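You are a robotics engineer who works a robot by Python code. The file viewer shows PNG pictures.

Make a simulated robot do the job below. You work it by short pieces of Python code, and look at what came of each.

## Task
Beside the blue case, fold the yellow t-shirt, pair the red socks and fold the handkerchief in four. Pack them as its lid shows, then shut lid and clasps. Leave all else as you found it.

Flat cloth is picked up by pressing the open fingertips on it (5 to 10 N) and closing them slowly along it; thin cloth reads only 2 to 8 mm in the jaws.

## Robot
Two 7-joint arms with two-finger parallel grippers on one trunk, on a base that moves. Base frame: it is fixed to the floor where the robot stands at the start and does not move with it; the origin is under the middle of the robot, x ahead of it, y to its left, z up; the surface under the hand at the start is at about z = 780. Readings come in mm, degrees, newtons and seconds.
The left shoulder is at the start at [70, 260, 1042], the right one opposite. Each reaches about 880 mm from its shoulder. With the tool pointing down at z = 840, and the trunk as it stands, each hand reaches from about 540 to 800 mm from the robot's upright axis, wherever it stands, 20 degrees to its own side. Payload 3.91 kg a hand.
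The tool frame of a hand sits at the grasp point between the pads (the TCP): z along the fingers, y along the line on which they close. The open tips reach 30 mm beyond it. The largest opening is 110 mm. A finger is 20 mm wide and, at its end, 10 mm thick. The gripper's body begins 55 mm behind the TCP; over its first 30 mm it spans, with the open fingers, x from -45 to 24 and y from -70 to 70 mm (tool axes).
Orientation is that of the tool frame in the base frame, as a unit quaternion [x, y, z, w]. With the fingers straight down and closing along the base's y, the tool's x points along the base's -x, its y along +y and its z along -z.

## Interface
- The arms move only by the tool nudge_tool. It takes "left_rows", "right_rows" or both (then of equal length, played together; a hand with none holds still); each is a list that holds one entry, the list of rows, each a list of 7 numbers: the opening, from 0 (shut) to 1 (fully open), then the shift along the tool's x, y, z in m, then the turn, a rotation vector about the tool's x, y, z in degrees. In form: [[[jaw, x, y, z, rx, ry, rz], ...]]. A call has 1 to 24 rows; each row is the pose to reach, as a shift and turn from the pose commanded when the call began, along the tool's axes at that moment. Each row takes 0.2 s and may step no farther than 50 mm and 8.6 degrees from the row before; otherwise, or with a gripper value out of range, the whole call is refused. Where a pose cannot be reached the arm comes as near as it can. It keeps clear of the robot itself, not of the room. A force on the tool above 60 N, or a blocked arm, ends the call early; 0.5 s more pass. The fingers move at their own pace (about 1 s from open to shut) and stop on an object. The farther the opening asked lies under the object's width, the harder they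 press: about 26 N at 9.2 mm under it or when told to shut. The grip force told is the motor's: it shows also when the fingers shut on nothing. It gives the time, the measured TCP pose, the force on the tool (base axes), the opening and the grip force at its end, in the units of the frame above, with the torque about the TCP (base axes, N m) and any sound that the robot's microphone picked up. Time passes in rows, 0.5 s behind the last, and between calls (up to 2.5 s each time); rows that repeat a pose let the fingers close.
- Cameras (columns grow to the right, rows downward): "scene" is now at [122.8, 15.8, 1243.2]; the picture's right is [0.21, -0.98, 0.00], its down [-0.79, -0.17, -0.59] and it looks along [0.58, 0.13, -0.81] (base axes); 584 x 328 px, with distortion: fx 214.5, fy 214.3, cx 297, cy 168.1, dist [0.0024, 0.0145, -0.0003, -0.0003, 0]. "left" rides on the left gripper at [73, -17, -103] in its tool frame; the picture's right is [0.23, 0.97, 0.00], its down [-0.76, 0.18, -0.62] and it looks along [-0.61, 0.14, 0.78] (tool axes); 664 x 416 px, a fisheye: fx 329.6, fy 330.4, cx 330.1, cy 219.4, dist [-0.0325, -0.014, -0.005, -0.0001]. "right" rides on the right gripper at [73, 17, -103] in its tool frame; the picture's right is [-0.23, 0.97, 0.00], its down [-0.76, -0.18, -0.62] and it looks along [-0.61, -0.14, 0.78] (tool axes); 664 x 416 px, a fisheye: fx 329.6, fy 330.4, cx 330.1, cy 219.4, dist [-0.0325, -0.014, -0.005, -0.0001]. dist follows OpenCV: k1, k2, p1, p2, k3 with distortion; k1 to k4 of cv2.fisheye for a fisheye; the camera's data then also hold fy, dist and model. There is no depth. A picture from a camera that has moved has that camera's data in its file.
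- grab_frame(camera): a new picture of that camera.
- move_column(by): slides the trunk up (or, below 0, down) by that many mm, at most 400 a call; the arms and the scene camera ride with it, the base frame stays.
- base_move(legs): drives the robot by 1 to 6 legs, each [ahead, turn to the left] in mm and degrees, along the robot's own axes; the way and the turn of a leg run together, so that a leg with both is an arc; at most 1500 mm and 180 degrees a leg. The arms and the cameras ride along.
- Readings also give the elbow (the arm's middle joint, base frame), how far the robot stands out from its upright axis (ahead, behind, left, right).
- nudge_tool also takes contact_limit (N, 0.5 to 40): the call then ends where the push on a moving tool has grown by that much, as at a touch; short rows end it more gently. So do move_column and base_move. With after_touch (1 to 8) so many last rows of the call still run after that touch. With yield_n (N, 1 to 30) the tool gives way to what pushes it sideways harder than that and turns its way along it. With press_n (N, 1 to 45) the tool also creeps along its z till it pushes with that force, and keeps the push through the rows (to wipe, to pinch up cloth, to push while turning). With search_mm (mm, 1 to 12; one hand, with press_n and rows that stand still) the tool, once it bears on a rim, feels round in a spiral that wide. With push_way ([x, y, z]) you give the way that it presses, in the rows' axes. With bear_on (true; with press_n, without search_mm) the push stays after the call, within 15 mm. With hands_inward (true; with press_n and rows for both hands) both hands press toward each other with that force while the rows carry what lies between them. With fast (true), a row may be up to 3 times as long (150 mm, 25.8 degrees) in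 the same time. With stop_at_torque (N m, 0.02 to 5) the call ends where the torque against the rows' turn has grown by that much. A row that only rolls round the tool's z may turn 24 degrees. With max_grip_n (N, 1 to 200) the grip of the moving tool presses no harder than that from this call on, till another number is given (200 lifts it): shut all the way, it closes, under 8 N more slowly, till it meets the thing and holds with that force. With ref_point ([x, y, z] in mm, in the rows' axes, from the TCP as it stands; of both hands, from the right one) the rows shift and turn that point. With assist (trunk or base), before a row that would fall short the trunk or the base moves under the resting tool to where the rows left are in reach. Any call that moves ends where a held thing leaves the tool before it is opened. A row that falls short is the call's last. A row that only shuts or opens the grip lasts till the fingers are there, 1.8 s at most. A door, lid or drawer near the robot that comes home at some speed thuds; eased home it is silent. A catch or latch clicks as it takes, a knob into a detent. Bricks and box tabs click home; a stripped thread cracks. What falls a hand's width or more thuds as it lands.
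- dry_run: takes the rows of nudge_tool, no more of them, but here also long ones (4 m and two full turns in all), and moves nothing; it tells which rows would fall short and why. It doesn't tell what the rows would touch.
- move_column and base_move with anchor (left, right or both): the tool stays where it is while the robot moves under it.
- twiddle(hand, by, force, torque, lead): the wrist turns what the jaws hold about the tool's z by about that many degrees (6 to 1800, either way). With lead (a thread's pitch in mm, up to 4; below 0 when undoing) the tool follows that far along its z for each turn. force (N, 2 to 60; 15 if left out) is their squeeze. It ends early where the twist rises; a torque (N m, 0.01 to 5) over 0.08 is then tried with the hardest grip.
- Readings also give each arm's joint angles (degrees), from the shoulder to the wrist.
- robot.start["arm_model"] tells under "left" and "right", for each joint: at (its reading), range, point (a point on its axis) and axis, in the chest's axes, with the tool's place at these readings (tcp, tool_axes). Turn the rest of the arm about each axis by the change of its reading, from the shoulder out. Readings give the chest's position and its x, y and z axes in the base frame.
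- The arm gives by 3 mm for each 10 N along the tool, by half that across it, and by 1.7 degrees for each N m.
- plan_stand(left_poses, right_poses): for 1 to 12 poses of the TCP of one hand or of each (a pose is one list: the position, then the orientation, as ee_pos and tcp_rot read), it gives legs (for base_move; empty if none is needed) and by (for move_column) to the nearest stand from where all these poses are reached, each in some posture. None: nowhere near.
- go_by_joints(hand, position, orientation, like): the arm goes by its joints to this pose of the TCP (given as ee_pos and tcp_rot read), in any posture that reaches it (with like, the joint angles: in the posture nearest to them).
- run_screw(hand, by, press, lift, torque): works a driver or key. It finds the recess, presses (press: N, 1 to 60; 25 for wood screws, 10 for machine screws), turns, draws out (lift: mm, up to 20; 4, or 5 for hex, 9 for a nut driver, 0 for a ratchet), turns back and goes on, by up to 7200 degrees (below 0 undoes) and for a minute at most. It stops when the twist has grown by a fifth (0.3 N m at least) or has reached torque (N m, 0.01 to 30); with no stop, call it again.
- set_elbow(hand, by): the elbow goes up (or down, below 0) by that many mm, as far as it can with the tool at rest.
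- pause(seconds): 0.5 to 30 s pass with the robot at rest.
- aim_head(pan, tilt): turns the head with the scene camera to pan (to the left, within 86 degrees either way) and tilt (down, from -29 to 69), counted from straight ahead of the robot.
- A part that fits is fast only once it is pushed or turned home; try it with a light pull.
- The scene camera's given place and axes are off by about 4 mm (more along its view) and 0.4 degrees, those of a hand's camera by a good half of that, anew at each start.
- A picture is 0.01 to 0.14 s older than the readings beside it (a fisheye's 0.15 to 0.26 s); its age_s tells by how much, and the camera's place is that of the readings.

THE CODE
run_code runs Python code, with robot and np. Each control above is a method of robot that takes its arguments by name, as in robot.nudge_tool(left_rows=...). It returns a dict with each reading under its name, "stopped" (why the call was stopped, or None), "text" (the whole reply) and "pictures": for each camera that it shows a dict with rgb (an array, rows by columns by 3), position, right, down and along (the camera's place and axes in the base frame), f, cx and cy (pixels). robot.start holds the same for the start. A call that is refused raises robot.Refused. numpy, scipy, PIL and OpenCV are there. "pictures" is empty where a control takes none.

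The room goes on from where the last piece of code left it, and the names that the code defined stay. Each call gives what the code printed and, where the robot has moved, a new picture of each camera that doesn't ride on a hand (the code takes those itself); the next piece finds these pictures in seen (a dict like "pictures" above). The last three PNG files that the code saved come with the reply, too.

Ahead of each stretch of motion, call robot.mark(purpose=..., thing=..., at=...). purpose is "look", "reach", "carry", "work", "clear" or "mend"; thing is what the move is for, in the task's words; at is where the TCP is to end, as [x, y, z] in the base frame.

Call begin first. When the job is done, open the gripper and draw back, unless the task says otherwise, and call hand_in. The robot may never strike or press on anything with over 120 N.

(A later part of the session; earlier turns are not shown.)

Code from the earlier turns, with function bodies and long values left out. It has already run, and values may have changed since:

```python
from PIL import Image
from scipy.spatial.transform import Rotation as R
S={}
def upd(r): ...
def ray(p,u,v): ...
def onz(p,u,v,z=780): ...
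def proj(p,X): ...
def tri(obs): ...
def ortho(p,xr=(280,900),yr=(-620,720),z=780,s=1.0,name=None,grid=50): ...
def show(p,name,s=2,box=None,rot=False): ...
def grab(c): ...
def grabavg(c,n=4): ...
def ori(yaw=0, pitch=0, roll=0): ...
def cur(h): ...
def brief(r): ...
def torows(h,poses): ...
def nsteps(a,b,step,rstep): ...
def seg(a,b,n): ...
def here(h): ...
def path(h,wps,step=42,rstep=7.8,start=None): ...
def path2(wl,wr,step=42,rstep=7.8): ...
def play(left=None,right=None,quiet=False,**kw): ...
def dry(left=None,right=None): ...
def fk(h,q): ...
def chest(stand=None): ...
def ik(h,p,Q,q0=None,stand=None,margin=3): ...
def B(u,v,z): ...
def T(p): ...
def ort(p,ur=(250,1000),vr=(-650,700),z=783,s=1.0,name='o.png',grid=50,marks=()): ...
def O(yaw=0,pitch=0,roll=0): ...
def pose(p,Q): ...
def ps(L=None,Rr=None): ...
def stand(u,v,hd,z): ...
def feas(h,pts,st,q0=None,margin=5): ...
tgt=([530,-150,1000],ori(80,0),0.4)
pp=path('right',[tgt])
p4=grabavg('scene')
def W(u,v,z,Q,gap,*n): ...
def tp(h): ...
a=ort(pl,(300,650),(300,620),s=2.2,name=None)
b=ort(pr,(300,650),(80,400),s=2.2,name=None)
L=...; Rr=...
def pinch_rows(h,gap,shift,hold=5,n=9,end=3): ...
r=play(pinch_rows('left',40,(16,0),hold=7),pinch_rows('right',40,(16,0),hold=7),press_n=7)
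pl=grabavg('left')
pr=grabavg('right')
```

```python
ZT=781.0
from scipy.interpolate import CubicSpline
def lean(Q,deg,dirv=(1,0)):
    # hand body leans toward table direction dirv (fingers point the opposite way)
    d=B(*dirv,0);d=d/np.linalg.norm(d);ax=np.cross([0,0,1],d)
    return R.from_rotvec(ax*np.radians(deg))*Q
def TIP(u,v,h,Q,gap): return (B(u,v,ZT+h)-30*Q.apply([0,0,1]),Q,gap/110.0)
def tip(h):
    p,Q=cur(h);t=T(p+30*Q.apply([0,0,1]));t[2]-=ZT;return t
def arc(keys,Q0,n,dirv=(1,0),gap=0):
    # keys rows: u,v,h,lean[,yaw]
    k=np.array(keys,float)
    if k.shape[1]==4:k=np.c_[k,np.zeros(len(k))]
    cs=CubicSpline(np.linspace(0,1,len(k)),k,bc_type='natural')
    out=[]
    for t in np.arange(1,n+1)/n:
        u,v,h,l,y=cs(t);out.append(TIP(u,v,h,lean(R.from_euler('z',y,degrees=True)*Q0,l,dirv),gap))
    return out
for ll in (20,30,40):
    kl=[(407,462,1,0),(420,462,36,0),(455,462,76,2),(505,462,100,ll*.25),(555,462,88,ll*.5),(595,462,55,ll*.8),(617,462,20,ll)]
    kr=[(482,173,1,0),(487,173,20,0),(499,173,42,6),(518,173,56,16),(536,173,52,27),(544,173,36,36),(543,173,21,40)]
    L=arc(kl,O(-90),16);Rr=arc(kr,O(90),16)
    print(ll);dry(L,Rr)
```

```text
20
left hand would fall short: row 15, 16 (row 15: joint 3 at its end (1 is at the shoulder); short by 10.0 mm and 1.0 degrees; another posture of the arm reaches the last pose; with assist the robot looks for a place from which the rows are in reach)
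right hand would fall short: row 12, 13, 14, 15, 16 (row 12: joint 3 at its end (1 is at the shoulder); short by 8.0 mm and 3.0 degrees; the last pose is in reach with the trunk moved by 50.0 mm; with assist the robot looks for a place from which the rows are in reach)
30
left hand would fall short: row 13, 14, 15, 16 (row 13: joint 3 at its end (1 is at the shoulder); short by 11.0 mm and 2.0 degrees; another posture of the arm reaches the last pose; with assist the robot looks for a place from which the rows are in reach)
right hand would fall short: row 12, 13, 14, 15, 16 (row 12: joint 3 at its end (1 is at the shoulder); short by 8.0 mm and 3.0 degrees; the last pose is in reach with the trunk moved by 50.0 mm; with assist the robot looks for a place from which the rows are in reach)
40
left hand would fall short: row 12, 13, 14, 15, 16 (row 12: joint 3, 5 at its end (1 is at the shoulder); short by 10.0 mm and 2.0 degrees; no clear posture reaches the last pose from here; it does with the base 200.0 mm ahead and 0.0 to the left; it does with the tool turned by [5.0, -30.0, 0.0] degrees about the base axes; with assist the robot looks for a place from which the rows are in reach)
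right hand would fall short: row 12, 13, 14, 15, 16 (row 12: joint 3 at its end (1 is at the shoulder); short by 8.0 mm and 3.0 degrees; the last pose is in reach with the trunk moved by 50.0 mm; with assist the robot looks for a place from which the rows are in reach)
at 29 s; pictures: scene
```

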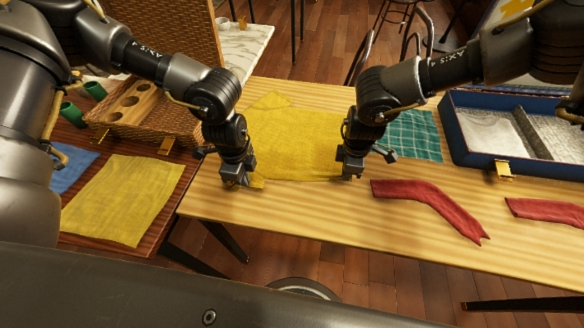

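```python
def track(h,poses,st=None,q0=None,margin=4,verbose=False):
    q=q0 if q0 is not None else S[h+'_joint angles'];out=[]
    for p,Q,_ in poses:
        q,e,er=ik(h,p,Q,q0=q,stand=st,margin=margin);out.append(round(e+4*er))
        if verbose: print(q)
    return out,q
kl=[(407,462,1,0),(420,462,36,0),(455,462,76,4),(505,462,100,14),(555,462,88,26),(595,462,55,36),(617,462,21,40)]
kr=[(482,173,1,0),(487,173,20,0),(499,173,42,6),(518,173,56,16),(536,173,52,27),(544,173,36,36),(543,173,21,40)]
L=arc(kl,O(-90),16);Rr=arc(kr,O(90),16)
dry(L[:8],Rr[:8])
for u in (60,100,140):
    st=stand(u,238,1.5,1133)
    print(u,track('left',L[7:],st),track('right',Rr[7:],st))
```

```text
every row is in reach
60 ([0, 0, 0, 0, 0, 21, 40, 53, 64], array([  95.3,    0.8, -143. ,   47.6,  -80. ,   61.8,   33.5])) ([0, 0, 0, 0, 0, 0, 0, 0, 0], array([  95.3,  -11.7, -143. ,   51.5,  -73.9,   72.1,   52.5]))
100 ([0, 0, 0, 0, 0, 0, 8, 21, 31], array([  96.2,    1.8, -143. ,   53.8,  -80. ,   62.3,   35.6])) ([0, 0, 0, 0, 0, 0, 0, 0, 0], array([ 101.1,   -3.6, -137.9,   74.7,  -52.4,   62. ,   78.7]))
140 ([0, 0, 0, 0, 0, 0, 0, 0, 0], array([  97.1,    2.8, -143. ,   60.6,  -79.1,   62.6,   38.8])) ([0, 0, 0, 0, 0, 0, 0, 0, 0], array([ 101.5,    0.8, -132.5,   86.2,  -50.8,   54. ,   86.2]))
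at 29 s; pictures: scene
```

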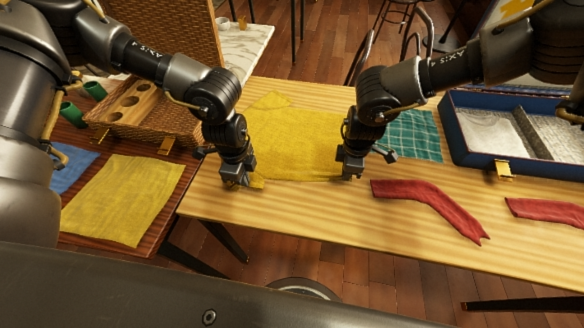

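```python
robot.mark(purpose='work',thing='fold the near side of the yellow t-shirt',at=[float(x) for x in L[7][0]])
play(L[:8],Rr[:8])
print(tip('left'),tip('right'))
def views(sc=True,box=None):
    global pl,pr,psn
    pl=grabavg('left',3);pr=grabavg('right',3);psn=grabavg('scene',3)
    show(pl,'left.png',1.8);show(pr,'right.png',1.8)
    if box: show(psn,'scene.png',1400/(box[2]-box[0]),box=box)
    else: show(psn,'scene.png',2.4)
views(box=(170,50,420,220))
```

```text
t=31.6 stopped=None
 left p=[424.4, 544.5, 908.4] q=[0.639, 0.76, -0.092, -0.076] F=[-0.2, 0.1, 0.1] gap=3.4 grip=18.1 J=[111.7, 20.5, -124.0, 91.2, -69.5, 32.4, 65.4]
 right p=[489.4, 261.2, 863.0] q=[0.759, -0.637, -0.088, 0.105] F=[-0.3, -0.3, -0.3] gap=3.6 grip=26.3 J=[106.9, 0.3, -128.8, 77.9, -58.3, 39.6, 78.7]
  >left joints allow a turn about the tool's z of: [240.0, -110.0]
  >right joints allow a turn about the tool's z of: [100.0, -260.0]
[505.4 462.5  98.3] [519.2 172.2  53.1]
at 33 s; pictures: scene, left.png, right.png, scene.png
```

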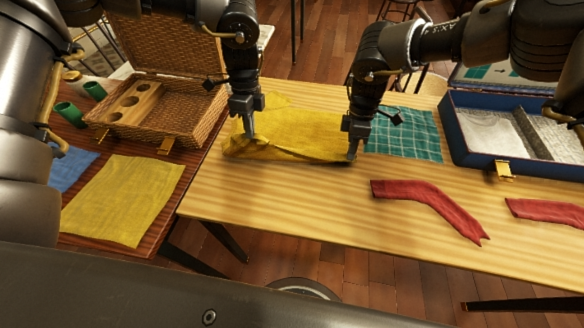

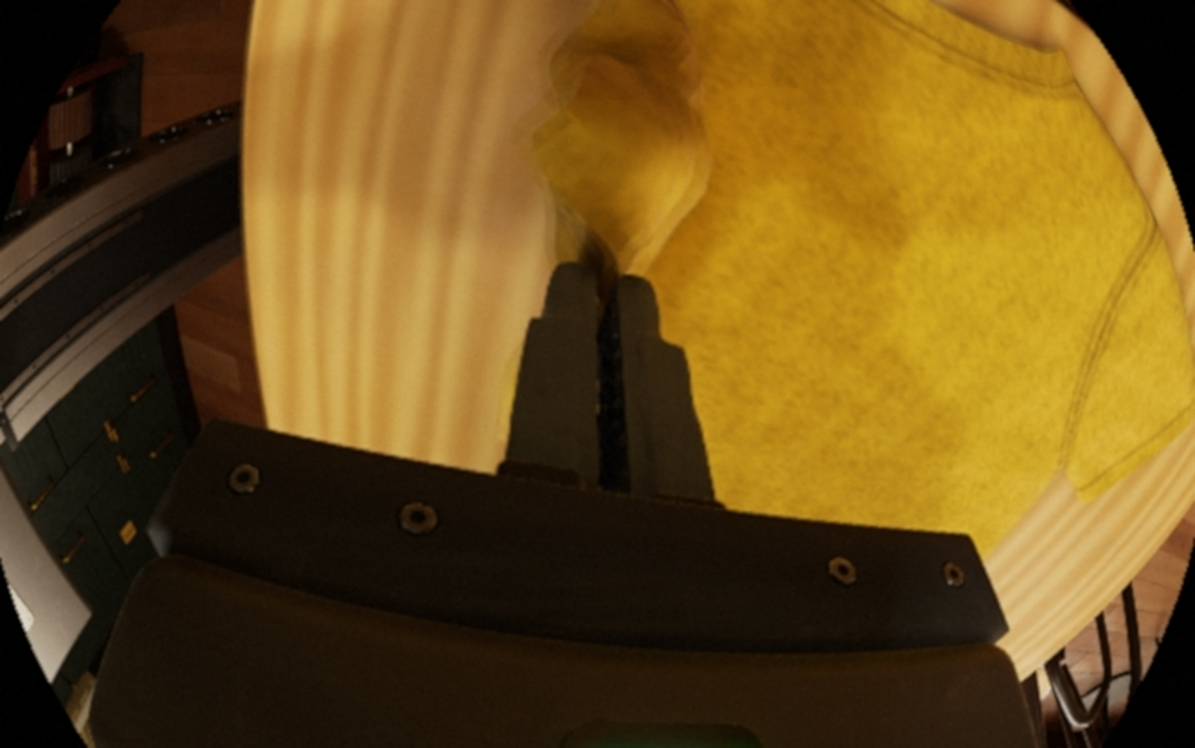

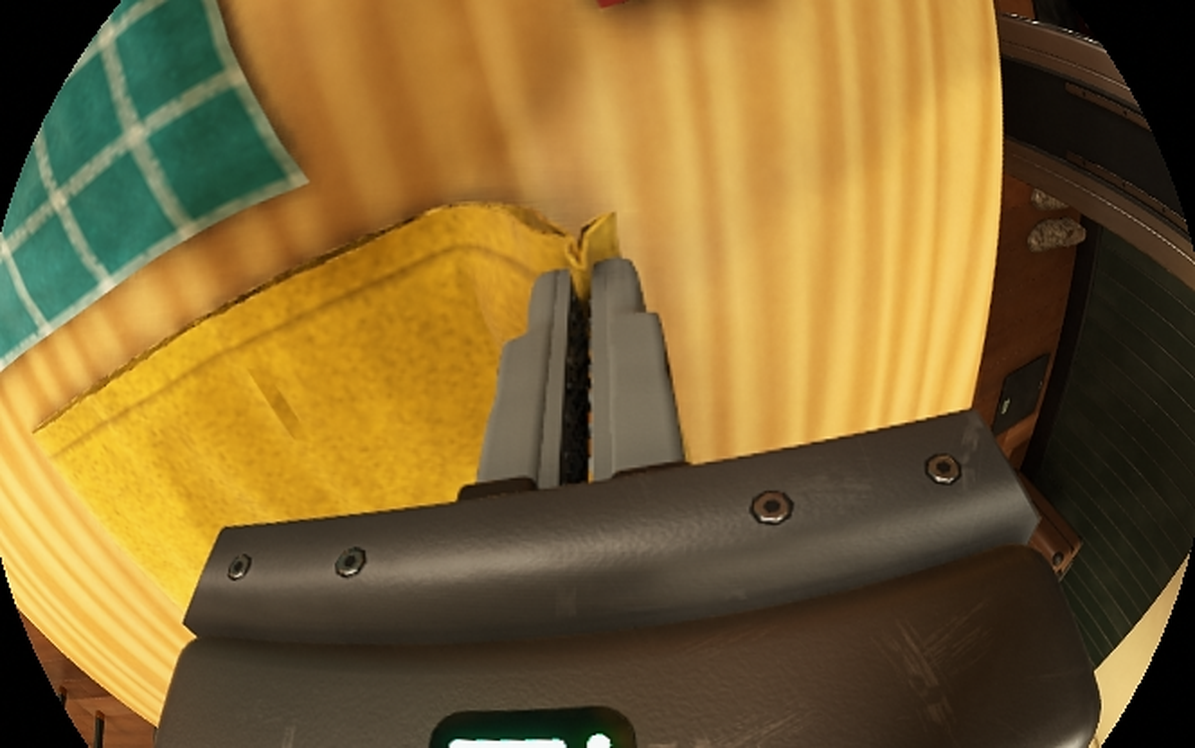

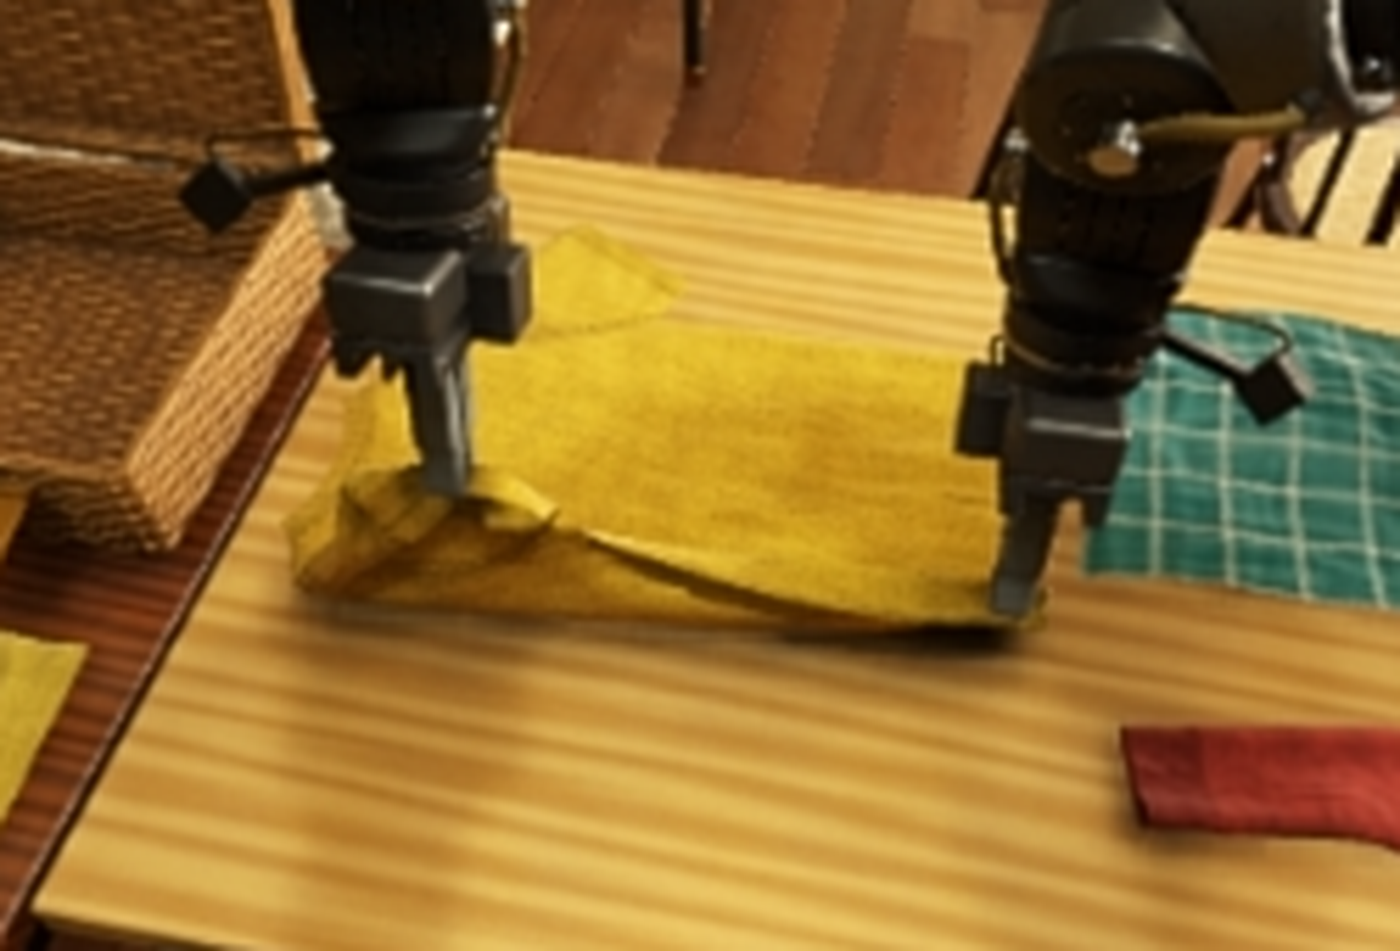

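```python
r=upd(robot.base_move(legs=[[150,0]],anchor='both'));brief(r)
print(T([*S['robot x, y, heading'][:2],0]),S['robot x, y, heading'],S['chest position'],tip('left'),tip('right'))
dry(L[8:],Rr[8:])
```

```text
t=38.0 stopped=None
 left p=[423.9, 546.3, 907.8] q=[0.637, 0.761, -0.095, -0.078] F=[-0.1, 0.1, -0.2] gap=3.4 grip=18.0 J=[112.8, 31.5, -115.7, 128.8, -66.7, 21.1, 93.4]
 right p=[489.5, 264.0, 862.6] q=[0.761, -0.635, -0.087, 0.105] F=[-0.3, -0.5, -0.1] gap=3.6 grip=25.8 J=[107.1, 8.7, -117.2, 115.0, -56.8, 20.6, 105.7]
[139.6 238.8   0. ] [96.0, 259.4, 11.3] [99.4, 261.9, 1134.1] [505.  464.3  97.7] [519.8 174.9  52.7]
every row is in reach
at 38 s; pictures: scene
```

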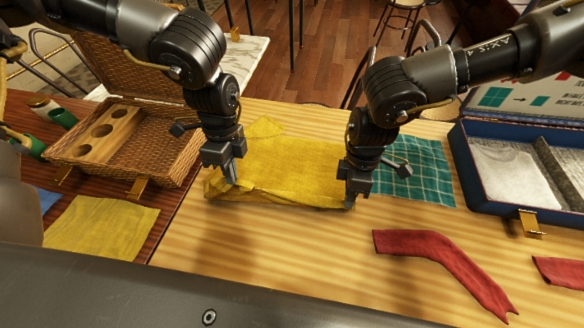

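```python
robot.mark(purpose='work',thing='fold the near side of the yellow t-shirt',at=[float(x) for x in L[-1][0]])
play(L[8:],Rr[8:])
print(tip('left'),tip('right'))
views(box=(160,70,410,240))
a=ort(psn,(400,900),(100,650),s=1.3,z=785,name=None);b=ort(pr,(400,900),(100,650),s=1.3,z=785,name=None)
Image.fromarray(np.hstack([a,b])).save('scene.png')
```

```text
t=40.4 stopped=None
 left p=[546.7, 565.9, 825.0] q=[0.605, 0.72, -0.261, -0.218] F=[-0.2, 0.2, 0.1] gap=3.4 grip=18.1 J=[99.3, 3.7, -144.9, 66.0, -70.7, 63.0, 46.6]
 right p=[523.9, 268.2, 824.6] q=[0.719, -0.604, -0.219, 0.264] F=[-0.1, -0.7, 0.0] gap=3.6 grip=25.7 J=[98.5, 2.5, -126.7, 85.3, -59.7, 51.1, 82.1]
  >left joints allow a turn about the tool's z of: [220.0, -130.0]
  >right joints allow a turn about the tool's z of: [100.0, -270.0]
[617.5 462.3  20.9] [543.2 173.1  20.7]
at 40 s; pictures: scene, left.png, right.png, scene.png
```

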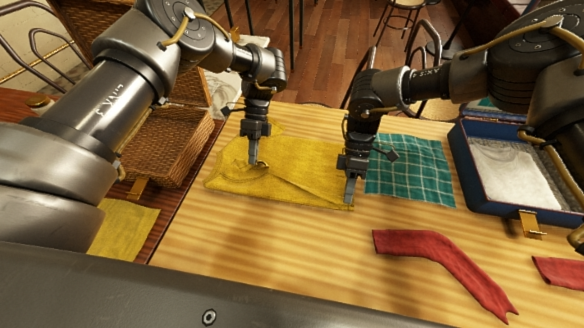

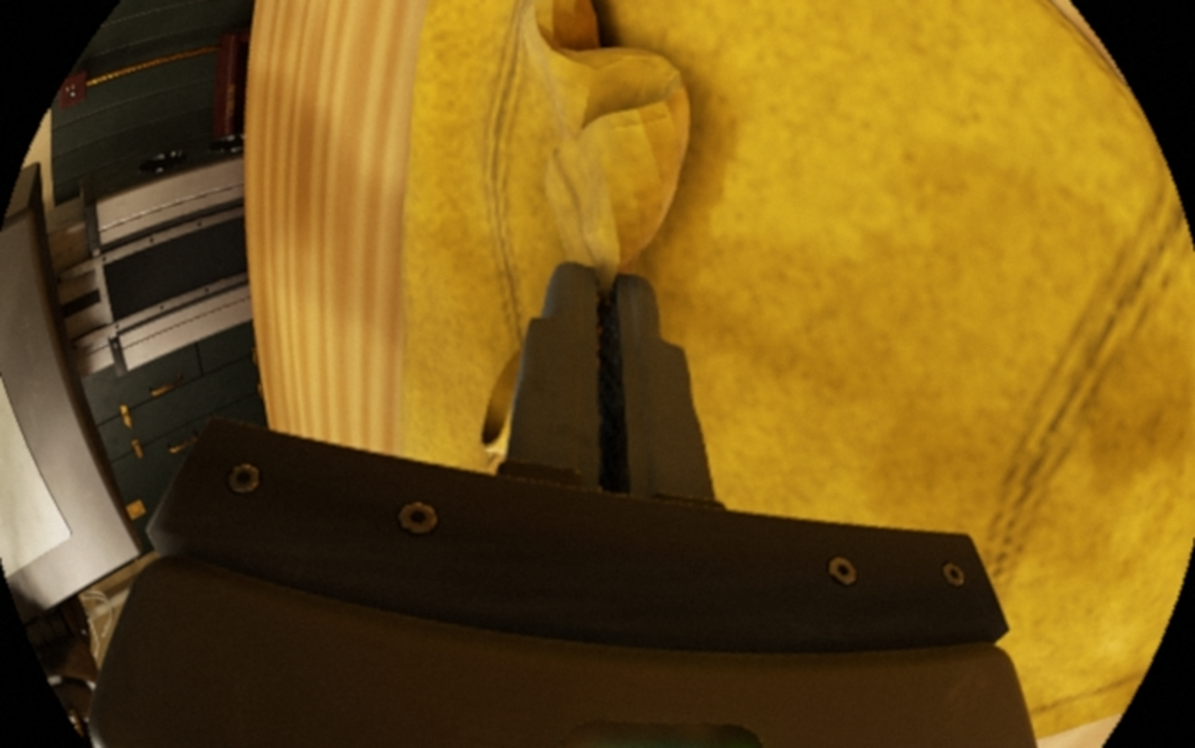

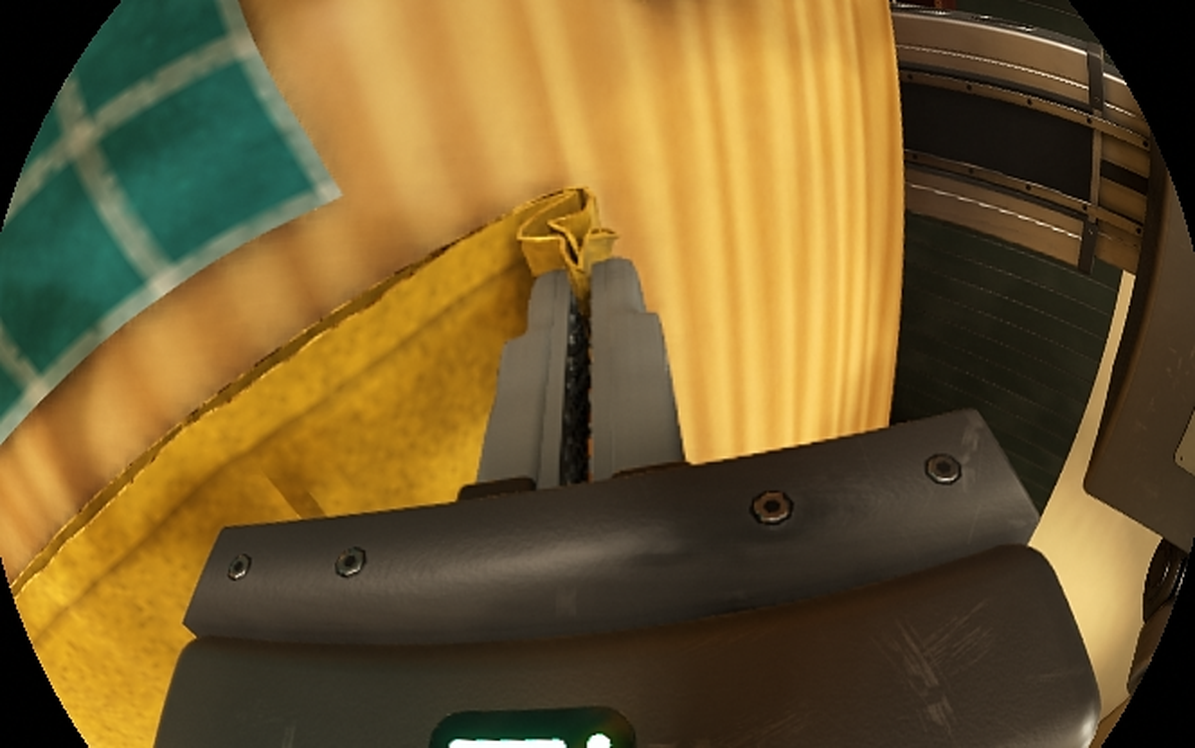

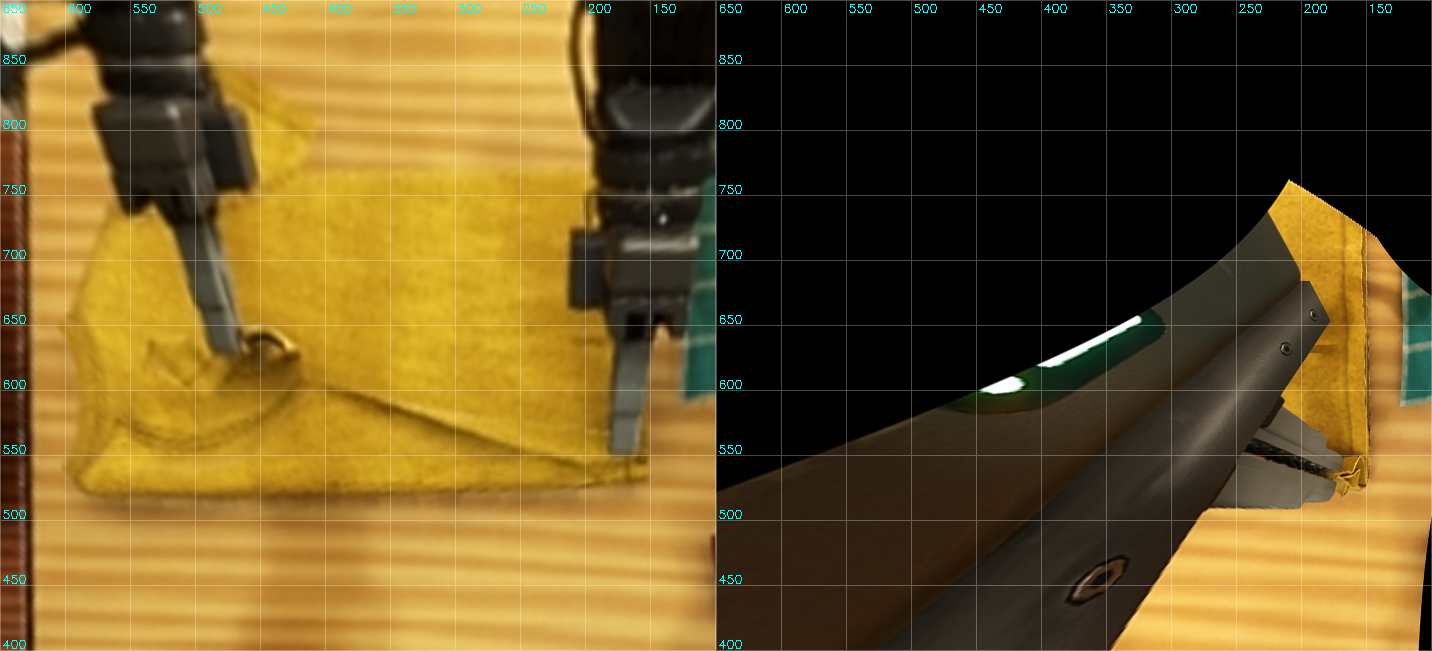

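```python
robot.mark(purpose='clear',thing='yellow t-shirt',at=[float(x) for x in B(635,462,830)])
Ql=lean(O(-90),40);Qr=lean(O(90),40)
L=[TIP(617,462,21,Ql,10),TIP(619,462,22,Ql,18),TIP(623,462,23,Ql,24),TIP(626,462,24,Ql,26)]
Rr=[TIP(544,173,21,Qr,10),TIP(547,173,21,Qr,18),TIP(552,173,22,Qr,24),TIP(556,173,22,Qr,26)]
play(L,Rr)
views(box=(180,110,390,230))
```

```text
t=41.7 stopped=None
 left p=[554.6, 566.9, 828.1] q=[0.603, 0.719, -0.264, -0.221] F=[-0.3, 0.0, 0.2] gap=24.4 grip=0.0 J=[97.9, 1.3, -146.9, 60.3, -75.4, 66.2, 40.3]
 right p=[536.6, 270.5, 826.7] q=[0.72, -0.604, -0.223, 0.261] F=[-0.3, -0.6, -0.1] gap=25.6 grip=0.0 J=[98.9, 1.5, -128.2, 82.0, -59.9, 53.5, 79.4]
  >left joints allow a turn about the tool's z of: [210.0, -140.0]
  >right joints allow a turn about the tool's z of: [100.0, -270.0]
at 42 s; pictures: scene, left.png, right.png, scene.png
```

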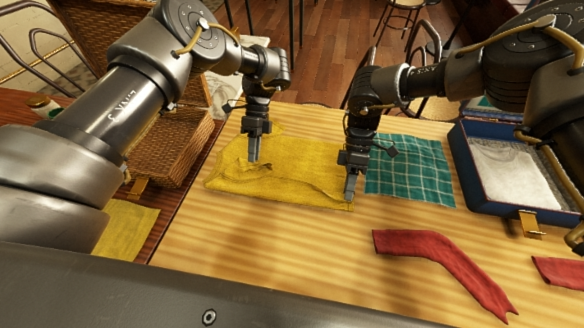

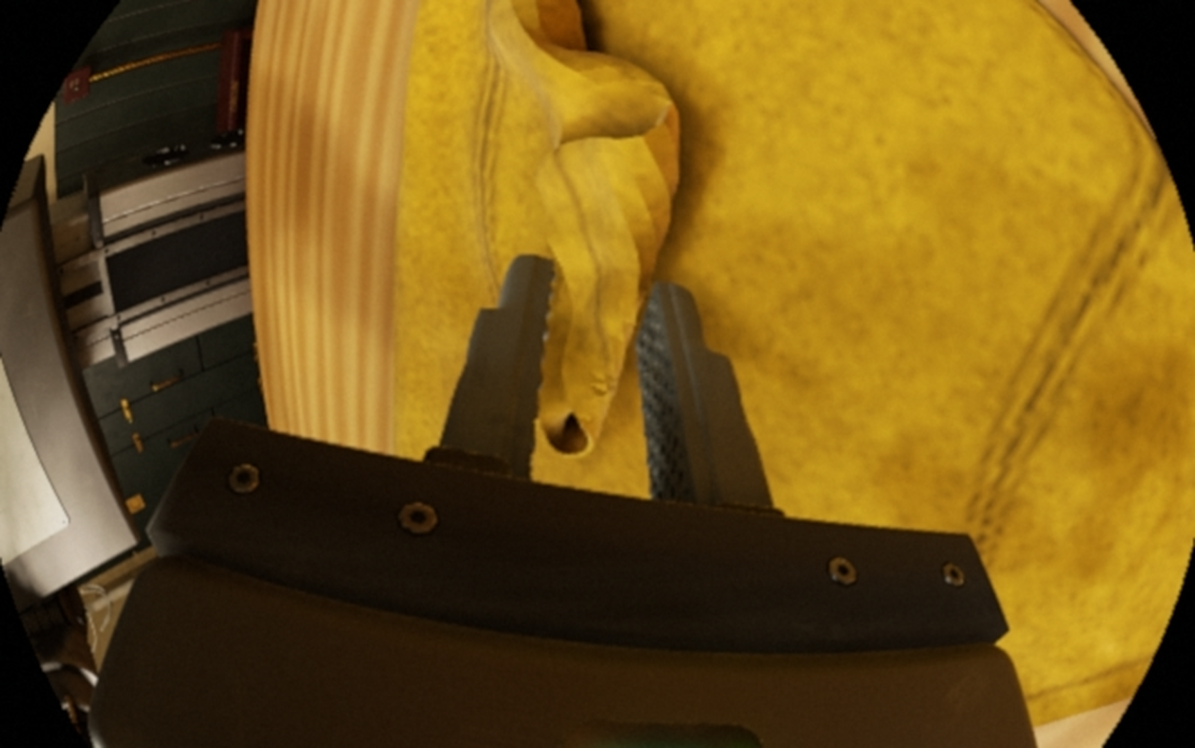

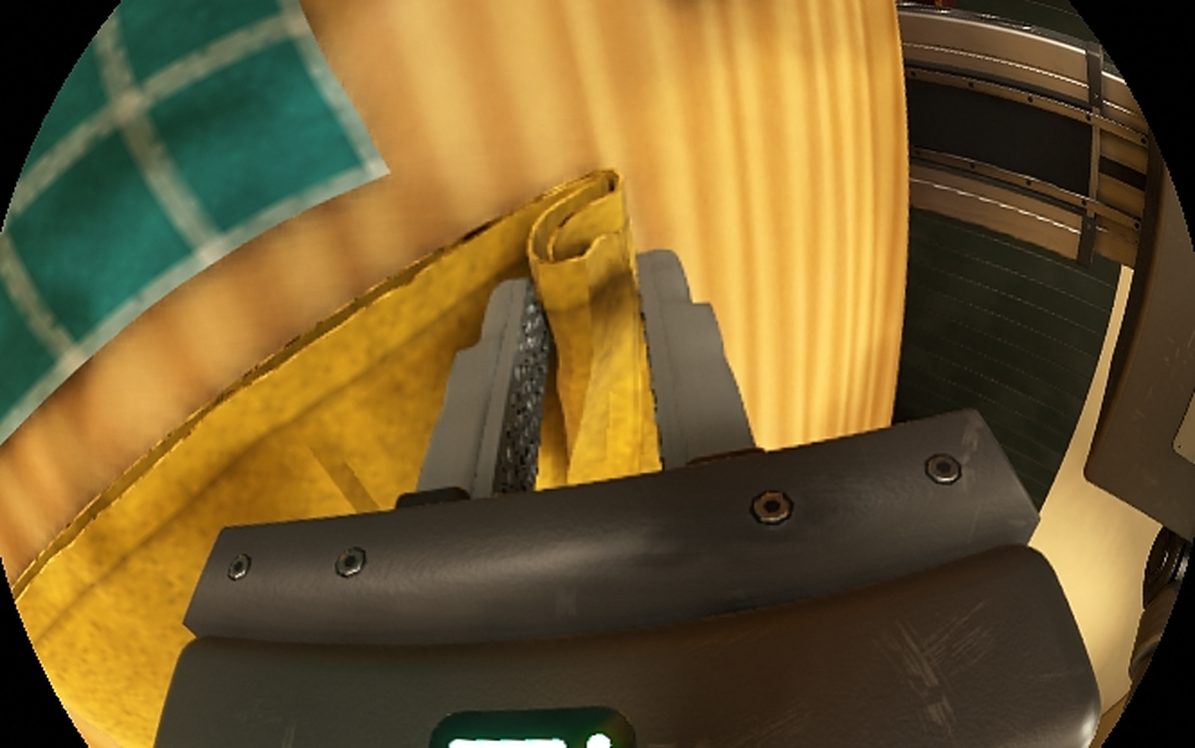

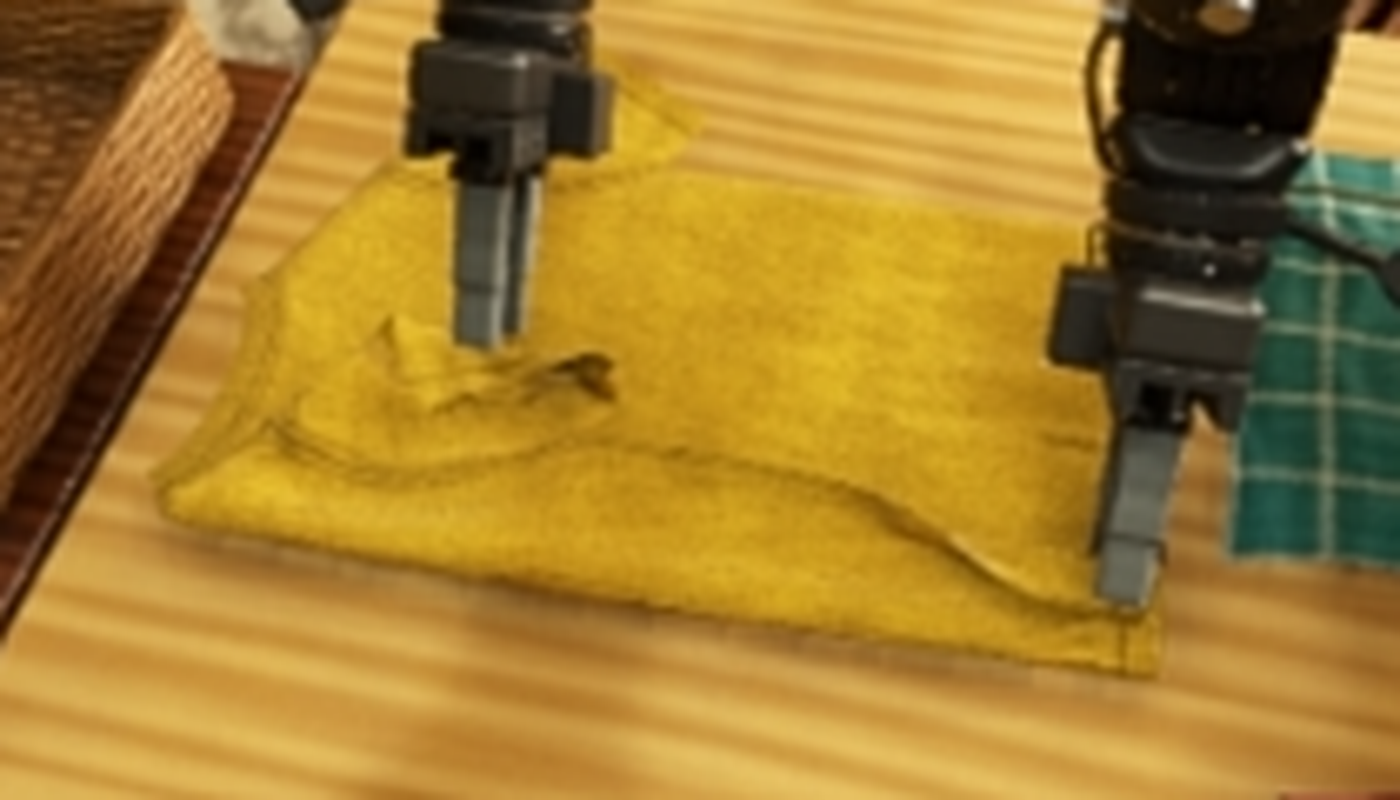

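```python
def karc(keys,Q0,n,dirv=(1,0)):
    # keys rows: u,v,h,lean,yaw,gap
    from scipy.interpolate import PchipInterpolator
    k=np.array(keys,float);cs=PchipInterpolator(np.linspace(0,1,len(k)),k)
    out=[]
    for t in np.arange(1,n+1)/n:
        u,v,h,l,y,g=cs(t);out.append(TIP(u,v,h,lean(R.from_euler('z',y,degrees=True)*Q0,l,dirv),max(g,0)))
    return out
kl=[(626,462,24,40,0,26),(619,468,22,18,0,46),(619,470,11,2,0,48),(650,470,11,0,0,48),(690,470,13,0,0,48),(735,466,45,0,0,40),(770,462,70,0,0,36)]
kr=[(556,173,22,40,0,26),(567,173,18,22,0,26),(585,173,14,6,0,26),(605,173,13,0,0,26),(630,173,16,0,0,28),(680,173,45,0,0,34),(720,173,70,0,0,36)]
L=karc(kl,O(-90),20);Rr=karc(kr,O(90),20)
dry(L,Rr)
```

```text
every row is in reach
at 42 s; pictures: scene
```

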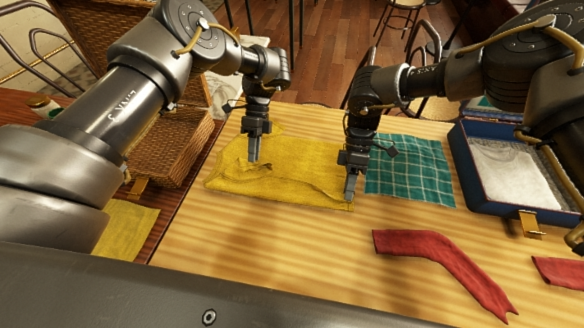

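```python
robot.mark(purpose='work',thing='smooth the folded side of the yellow t-shirt',at=[float(x) for x in L[-1][0]])
play(L,Rr)
views(box=(180,90,390,230))
a=ort(pl,(450,900),(280,620),s=2,z=784,name=None);b=ort(pr,(450,900),(80,420),s=2,z=784,name=None)
Image.fromarray(np.hstack([a,b])).save('left.png')
ort(psn,(450,900),(100,650),s=2.2,z=785,name='right.png')
```

```text
t=46.5 stopped=None
 left p=[678.2, 588.3, 881.1] q=[0.643, 0.766, 0.0, -0.001] F=[-0.1, 0.1, -0.1] gap=34.9 grip=0.0 J=[105.9, 14.2, -125.4, 71.1, -64.8, 24.5, 56.2]
 right p=[678.7, 295.4, 881.3] q=[0.766, -0.643, 0.002, 0.0] F=[-0.2, -0.1, 0.0] gap=36.6 grip=0.0 J=[110.0, 2.8, -126.7, 83.0, -56.8, 23.7, 82.0]
  >left joints allow a turn about the tool's z of: [240.0, -120.0]
  >right joints allow a turn about the tool's z of: [100.0, -260.0]
at 46 s; pictures: scene, scene.png, left.png, right.png
```

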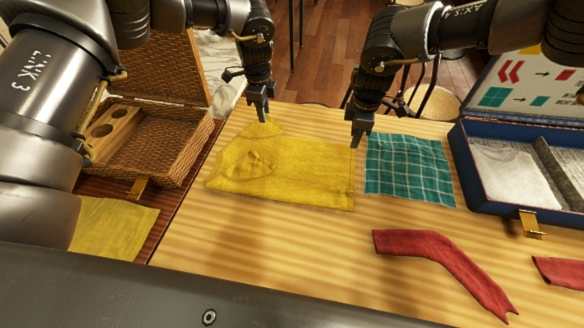

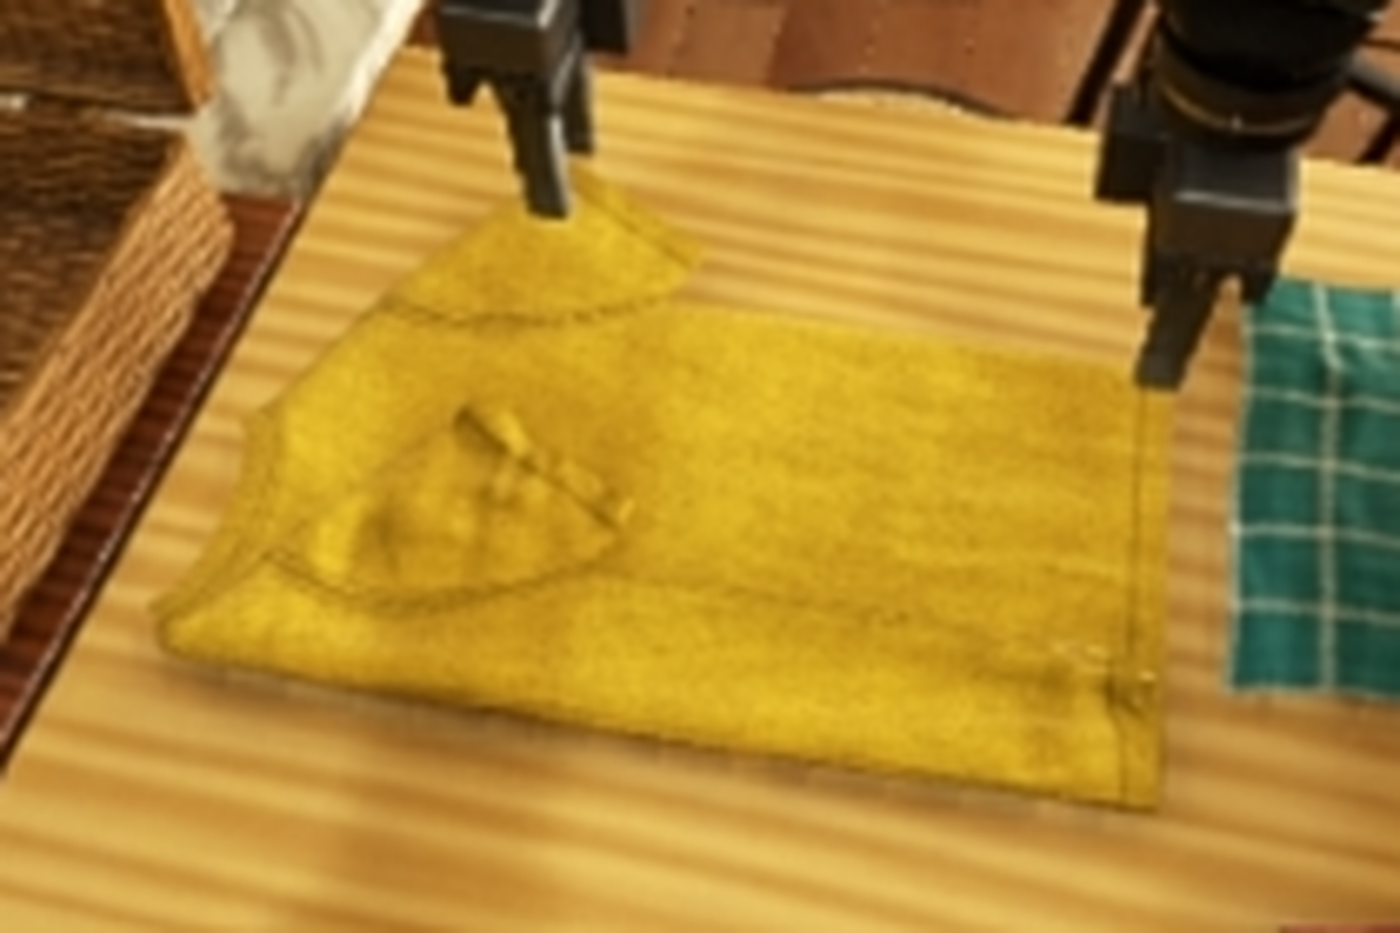

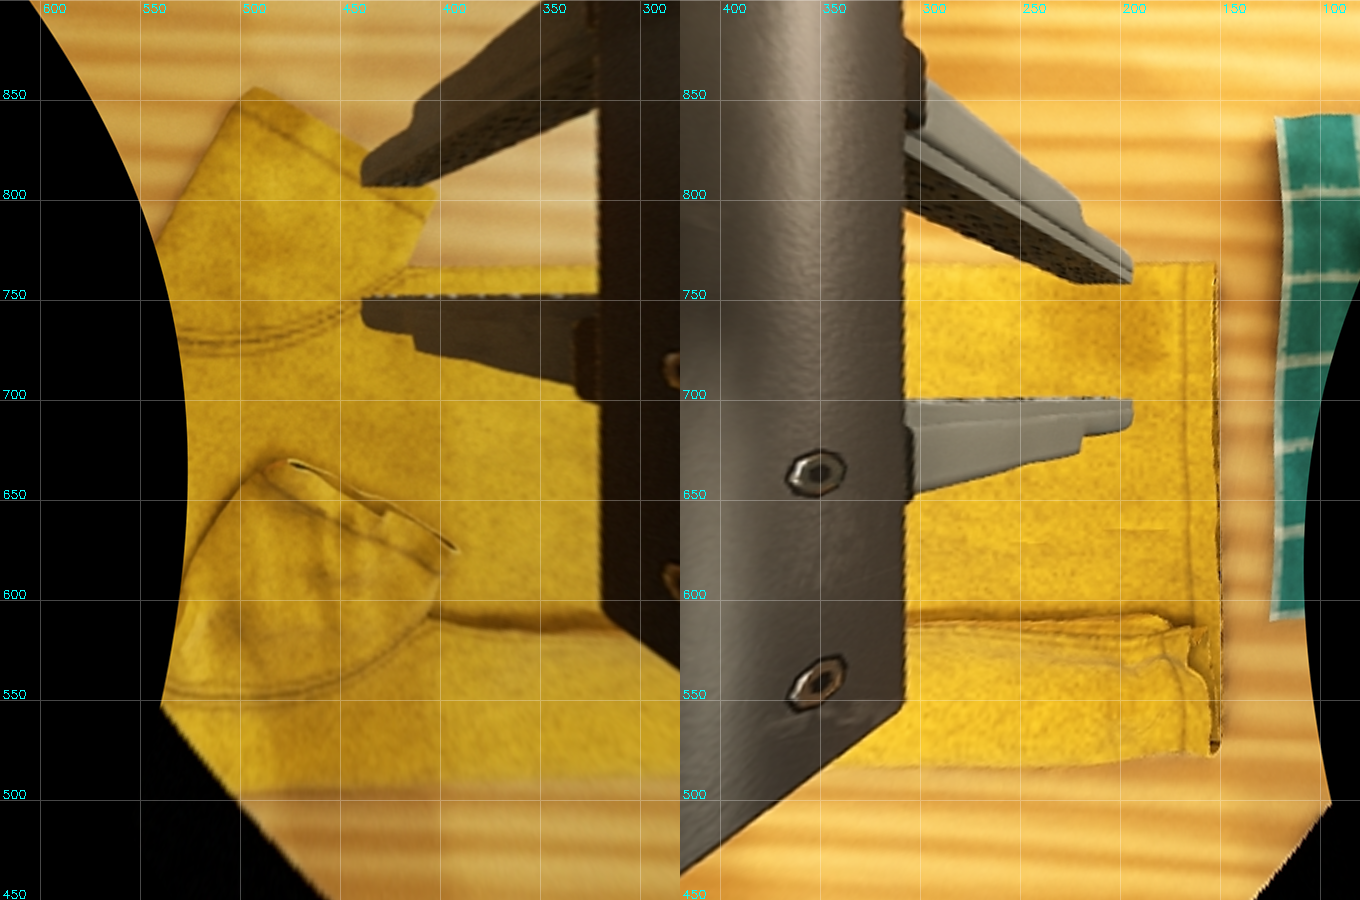

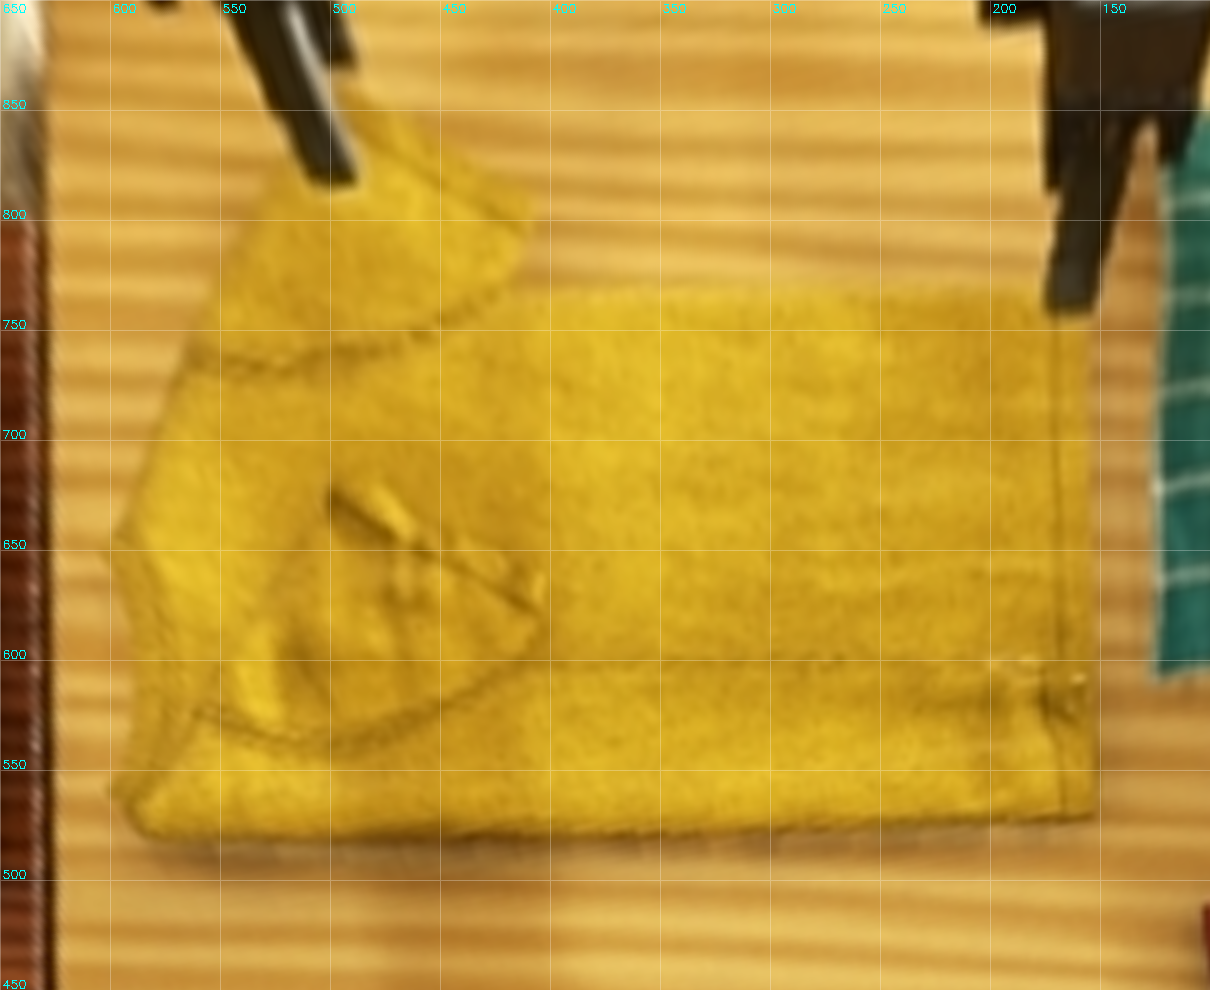

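```python
L,Rr=path2([TIP(813,462,30,O(-90),32),TIP(813,462,8,O(-90),32)],[TIP(744,173,30,O(90),32),TIP(744,173,8,O(90),32)],step=25)
kl=[(801,462,1,0),(789,462,38,0),(752,462,80,4),(697,462,106,14),(641,462,92,26),(598,462,57,36),(574,462,24,40)]
kr=[(732,173,1,0),(727,173,22,0),(713,173,45,6),(692,173,60,16),(672,173,55,27),(663,173,38,36),(663,173,21,40)]
L2=arc(kl,O(-90),16,(-1,0));R2=arc(kr,O(90),16,(-1,0))
dry(L+L2,Rr+R2)
print(len(L))
```

```text
left hand would fall short: row 18, 19, 20 (row 18: joint 3, 4 at its end (1 is at the shoulder); short by 4.0 mm and 1.0 degrees; another posture of the arm reaches the last pose; with assist the robot looks for a place from which the rows are in reach)
4
at 46 s; pictures: scene
```

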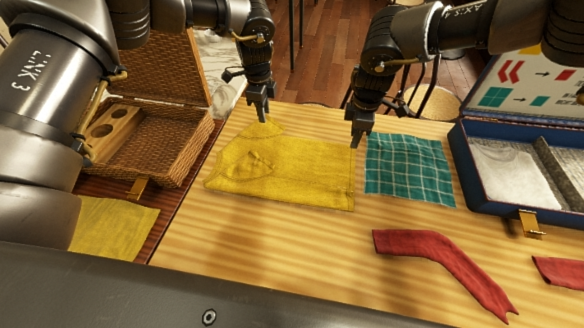

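```python
robot.mark(purpose='reach',thing='yellow t-shirt (far sleeve and hem corner)',at=[float(x) for x in L[-1][0]])
play(L,Rr,quiet=True)
robot.mark(purpose='work',thing='pinch up the yellow t-shirt',at=[float(x) for x in B(801,462,812)])
r=play(pinch_rows('left',32,(-12,0),hold=7,n=7),pinch_rows('right',32,(-12,0),hold=7,n=7),press_n=7)
print(tip('left'),tip('right'))
views(box=(180,90,390,230))
kl=[(801,462,1,0),(789,462,38,0),(752,462,80,4),(697,462,106,12),(641,462,92,20),(598,462,57,25),(574,462,25,25)]
L2=arc(kl,O(-90),16,(-1,0))
dry(L2,R2)
```

```text
t=52.0 stopped=None
 left p=[709.4, 594.3, 812.6] q=[0.642, 0.767, 0.003, 0.005] F=[1.2, 0.1, 7.1] gap=3.4 grip=17.0 J=[95.0, 9.4, -123.8, 53.3, -64.8, 22.9, 46.4]
 right p=[692.6, 297.2, 812.3] q=[0.765, -0.644, 0.0, -0.001] F=[1.2, 0.4, 8.4] gap=4.5 grip=16.8 J=[99.7, 2.0, -125.0, 74.1, -58.6, 18.3, 75.8]
  >left joints allow a turn about the tool's z of: [230.0, -140.0]
  >right joints allow a turn about the tool's z of: [110.0, -260.0]
[802.2 462.    1.6] [733.7 172.5   1.3]
every row is in reach
at 52 s; pictures: scene, left.png, right.png, scene.png
```

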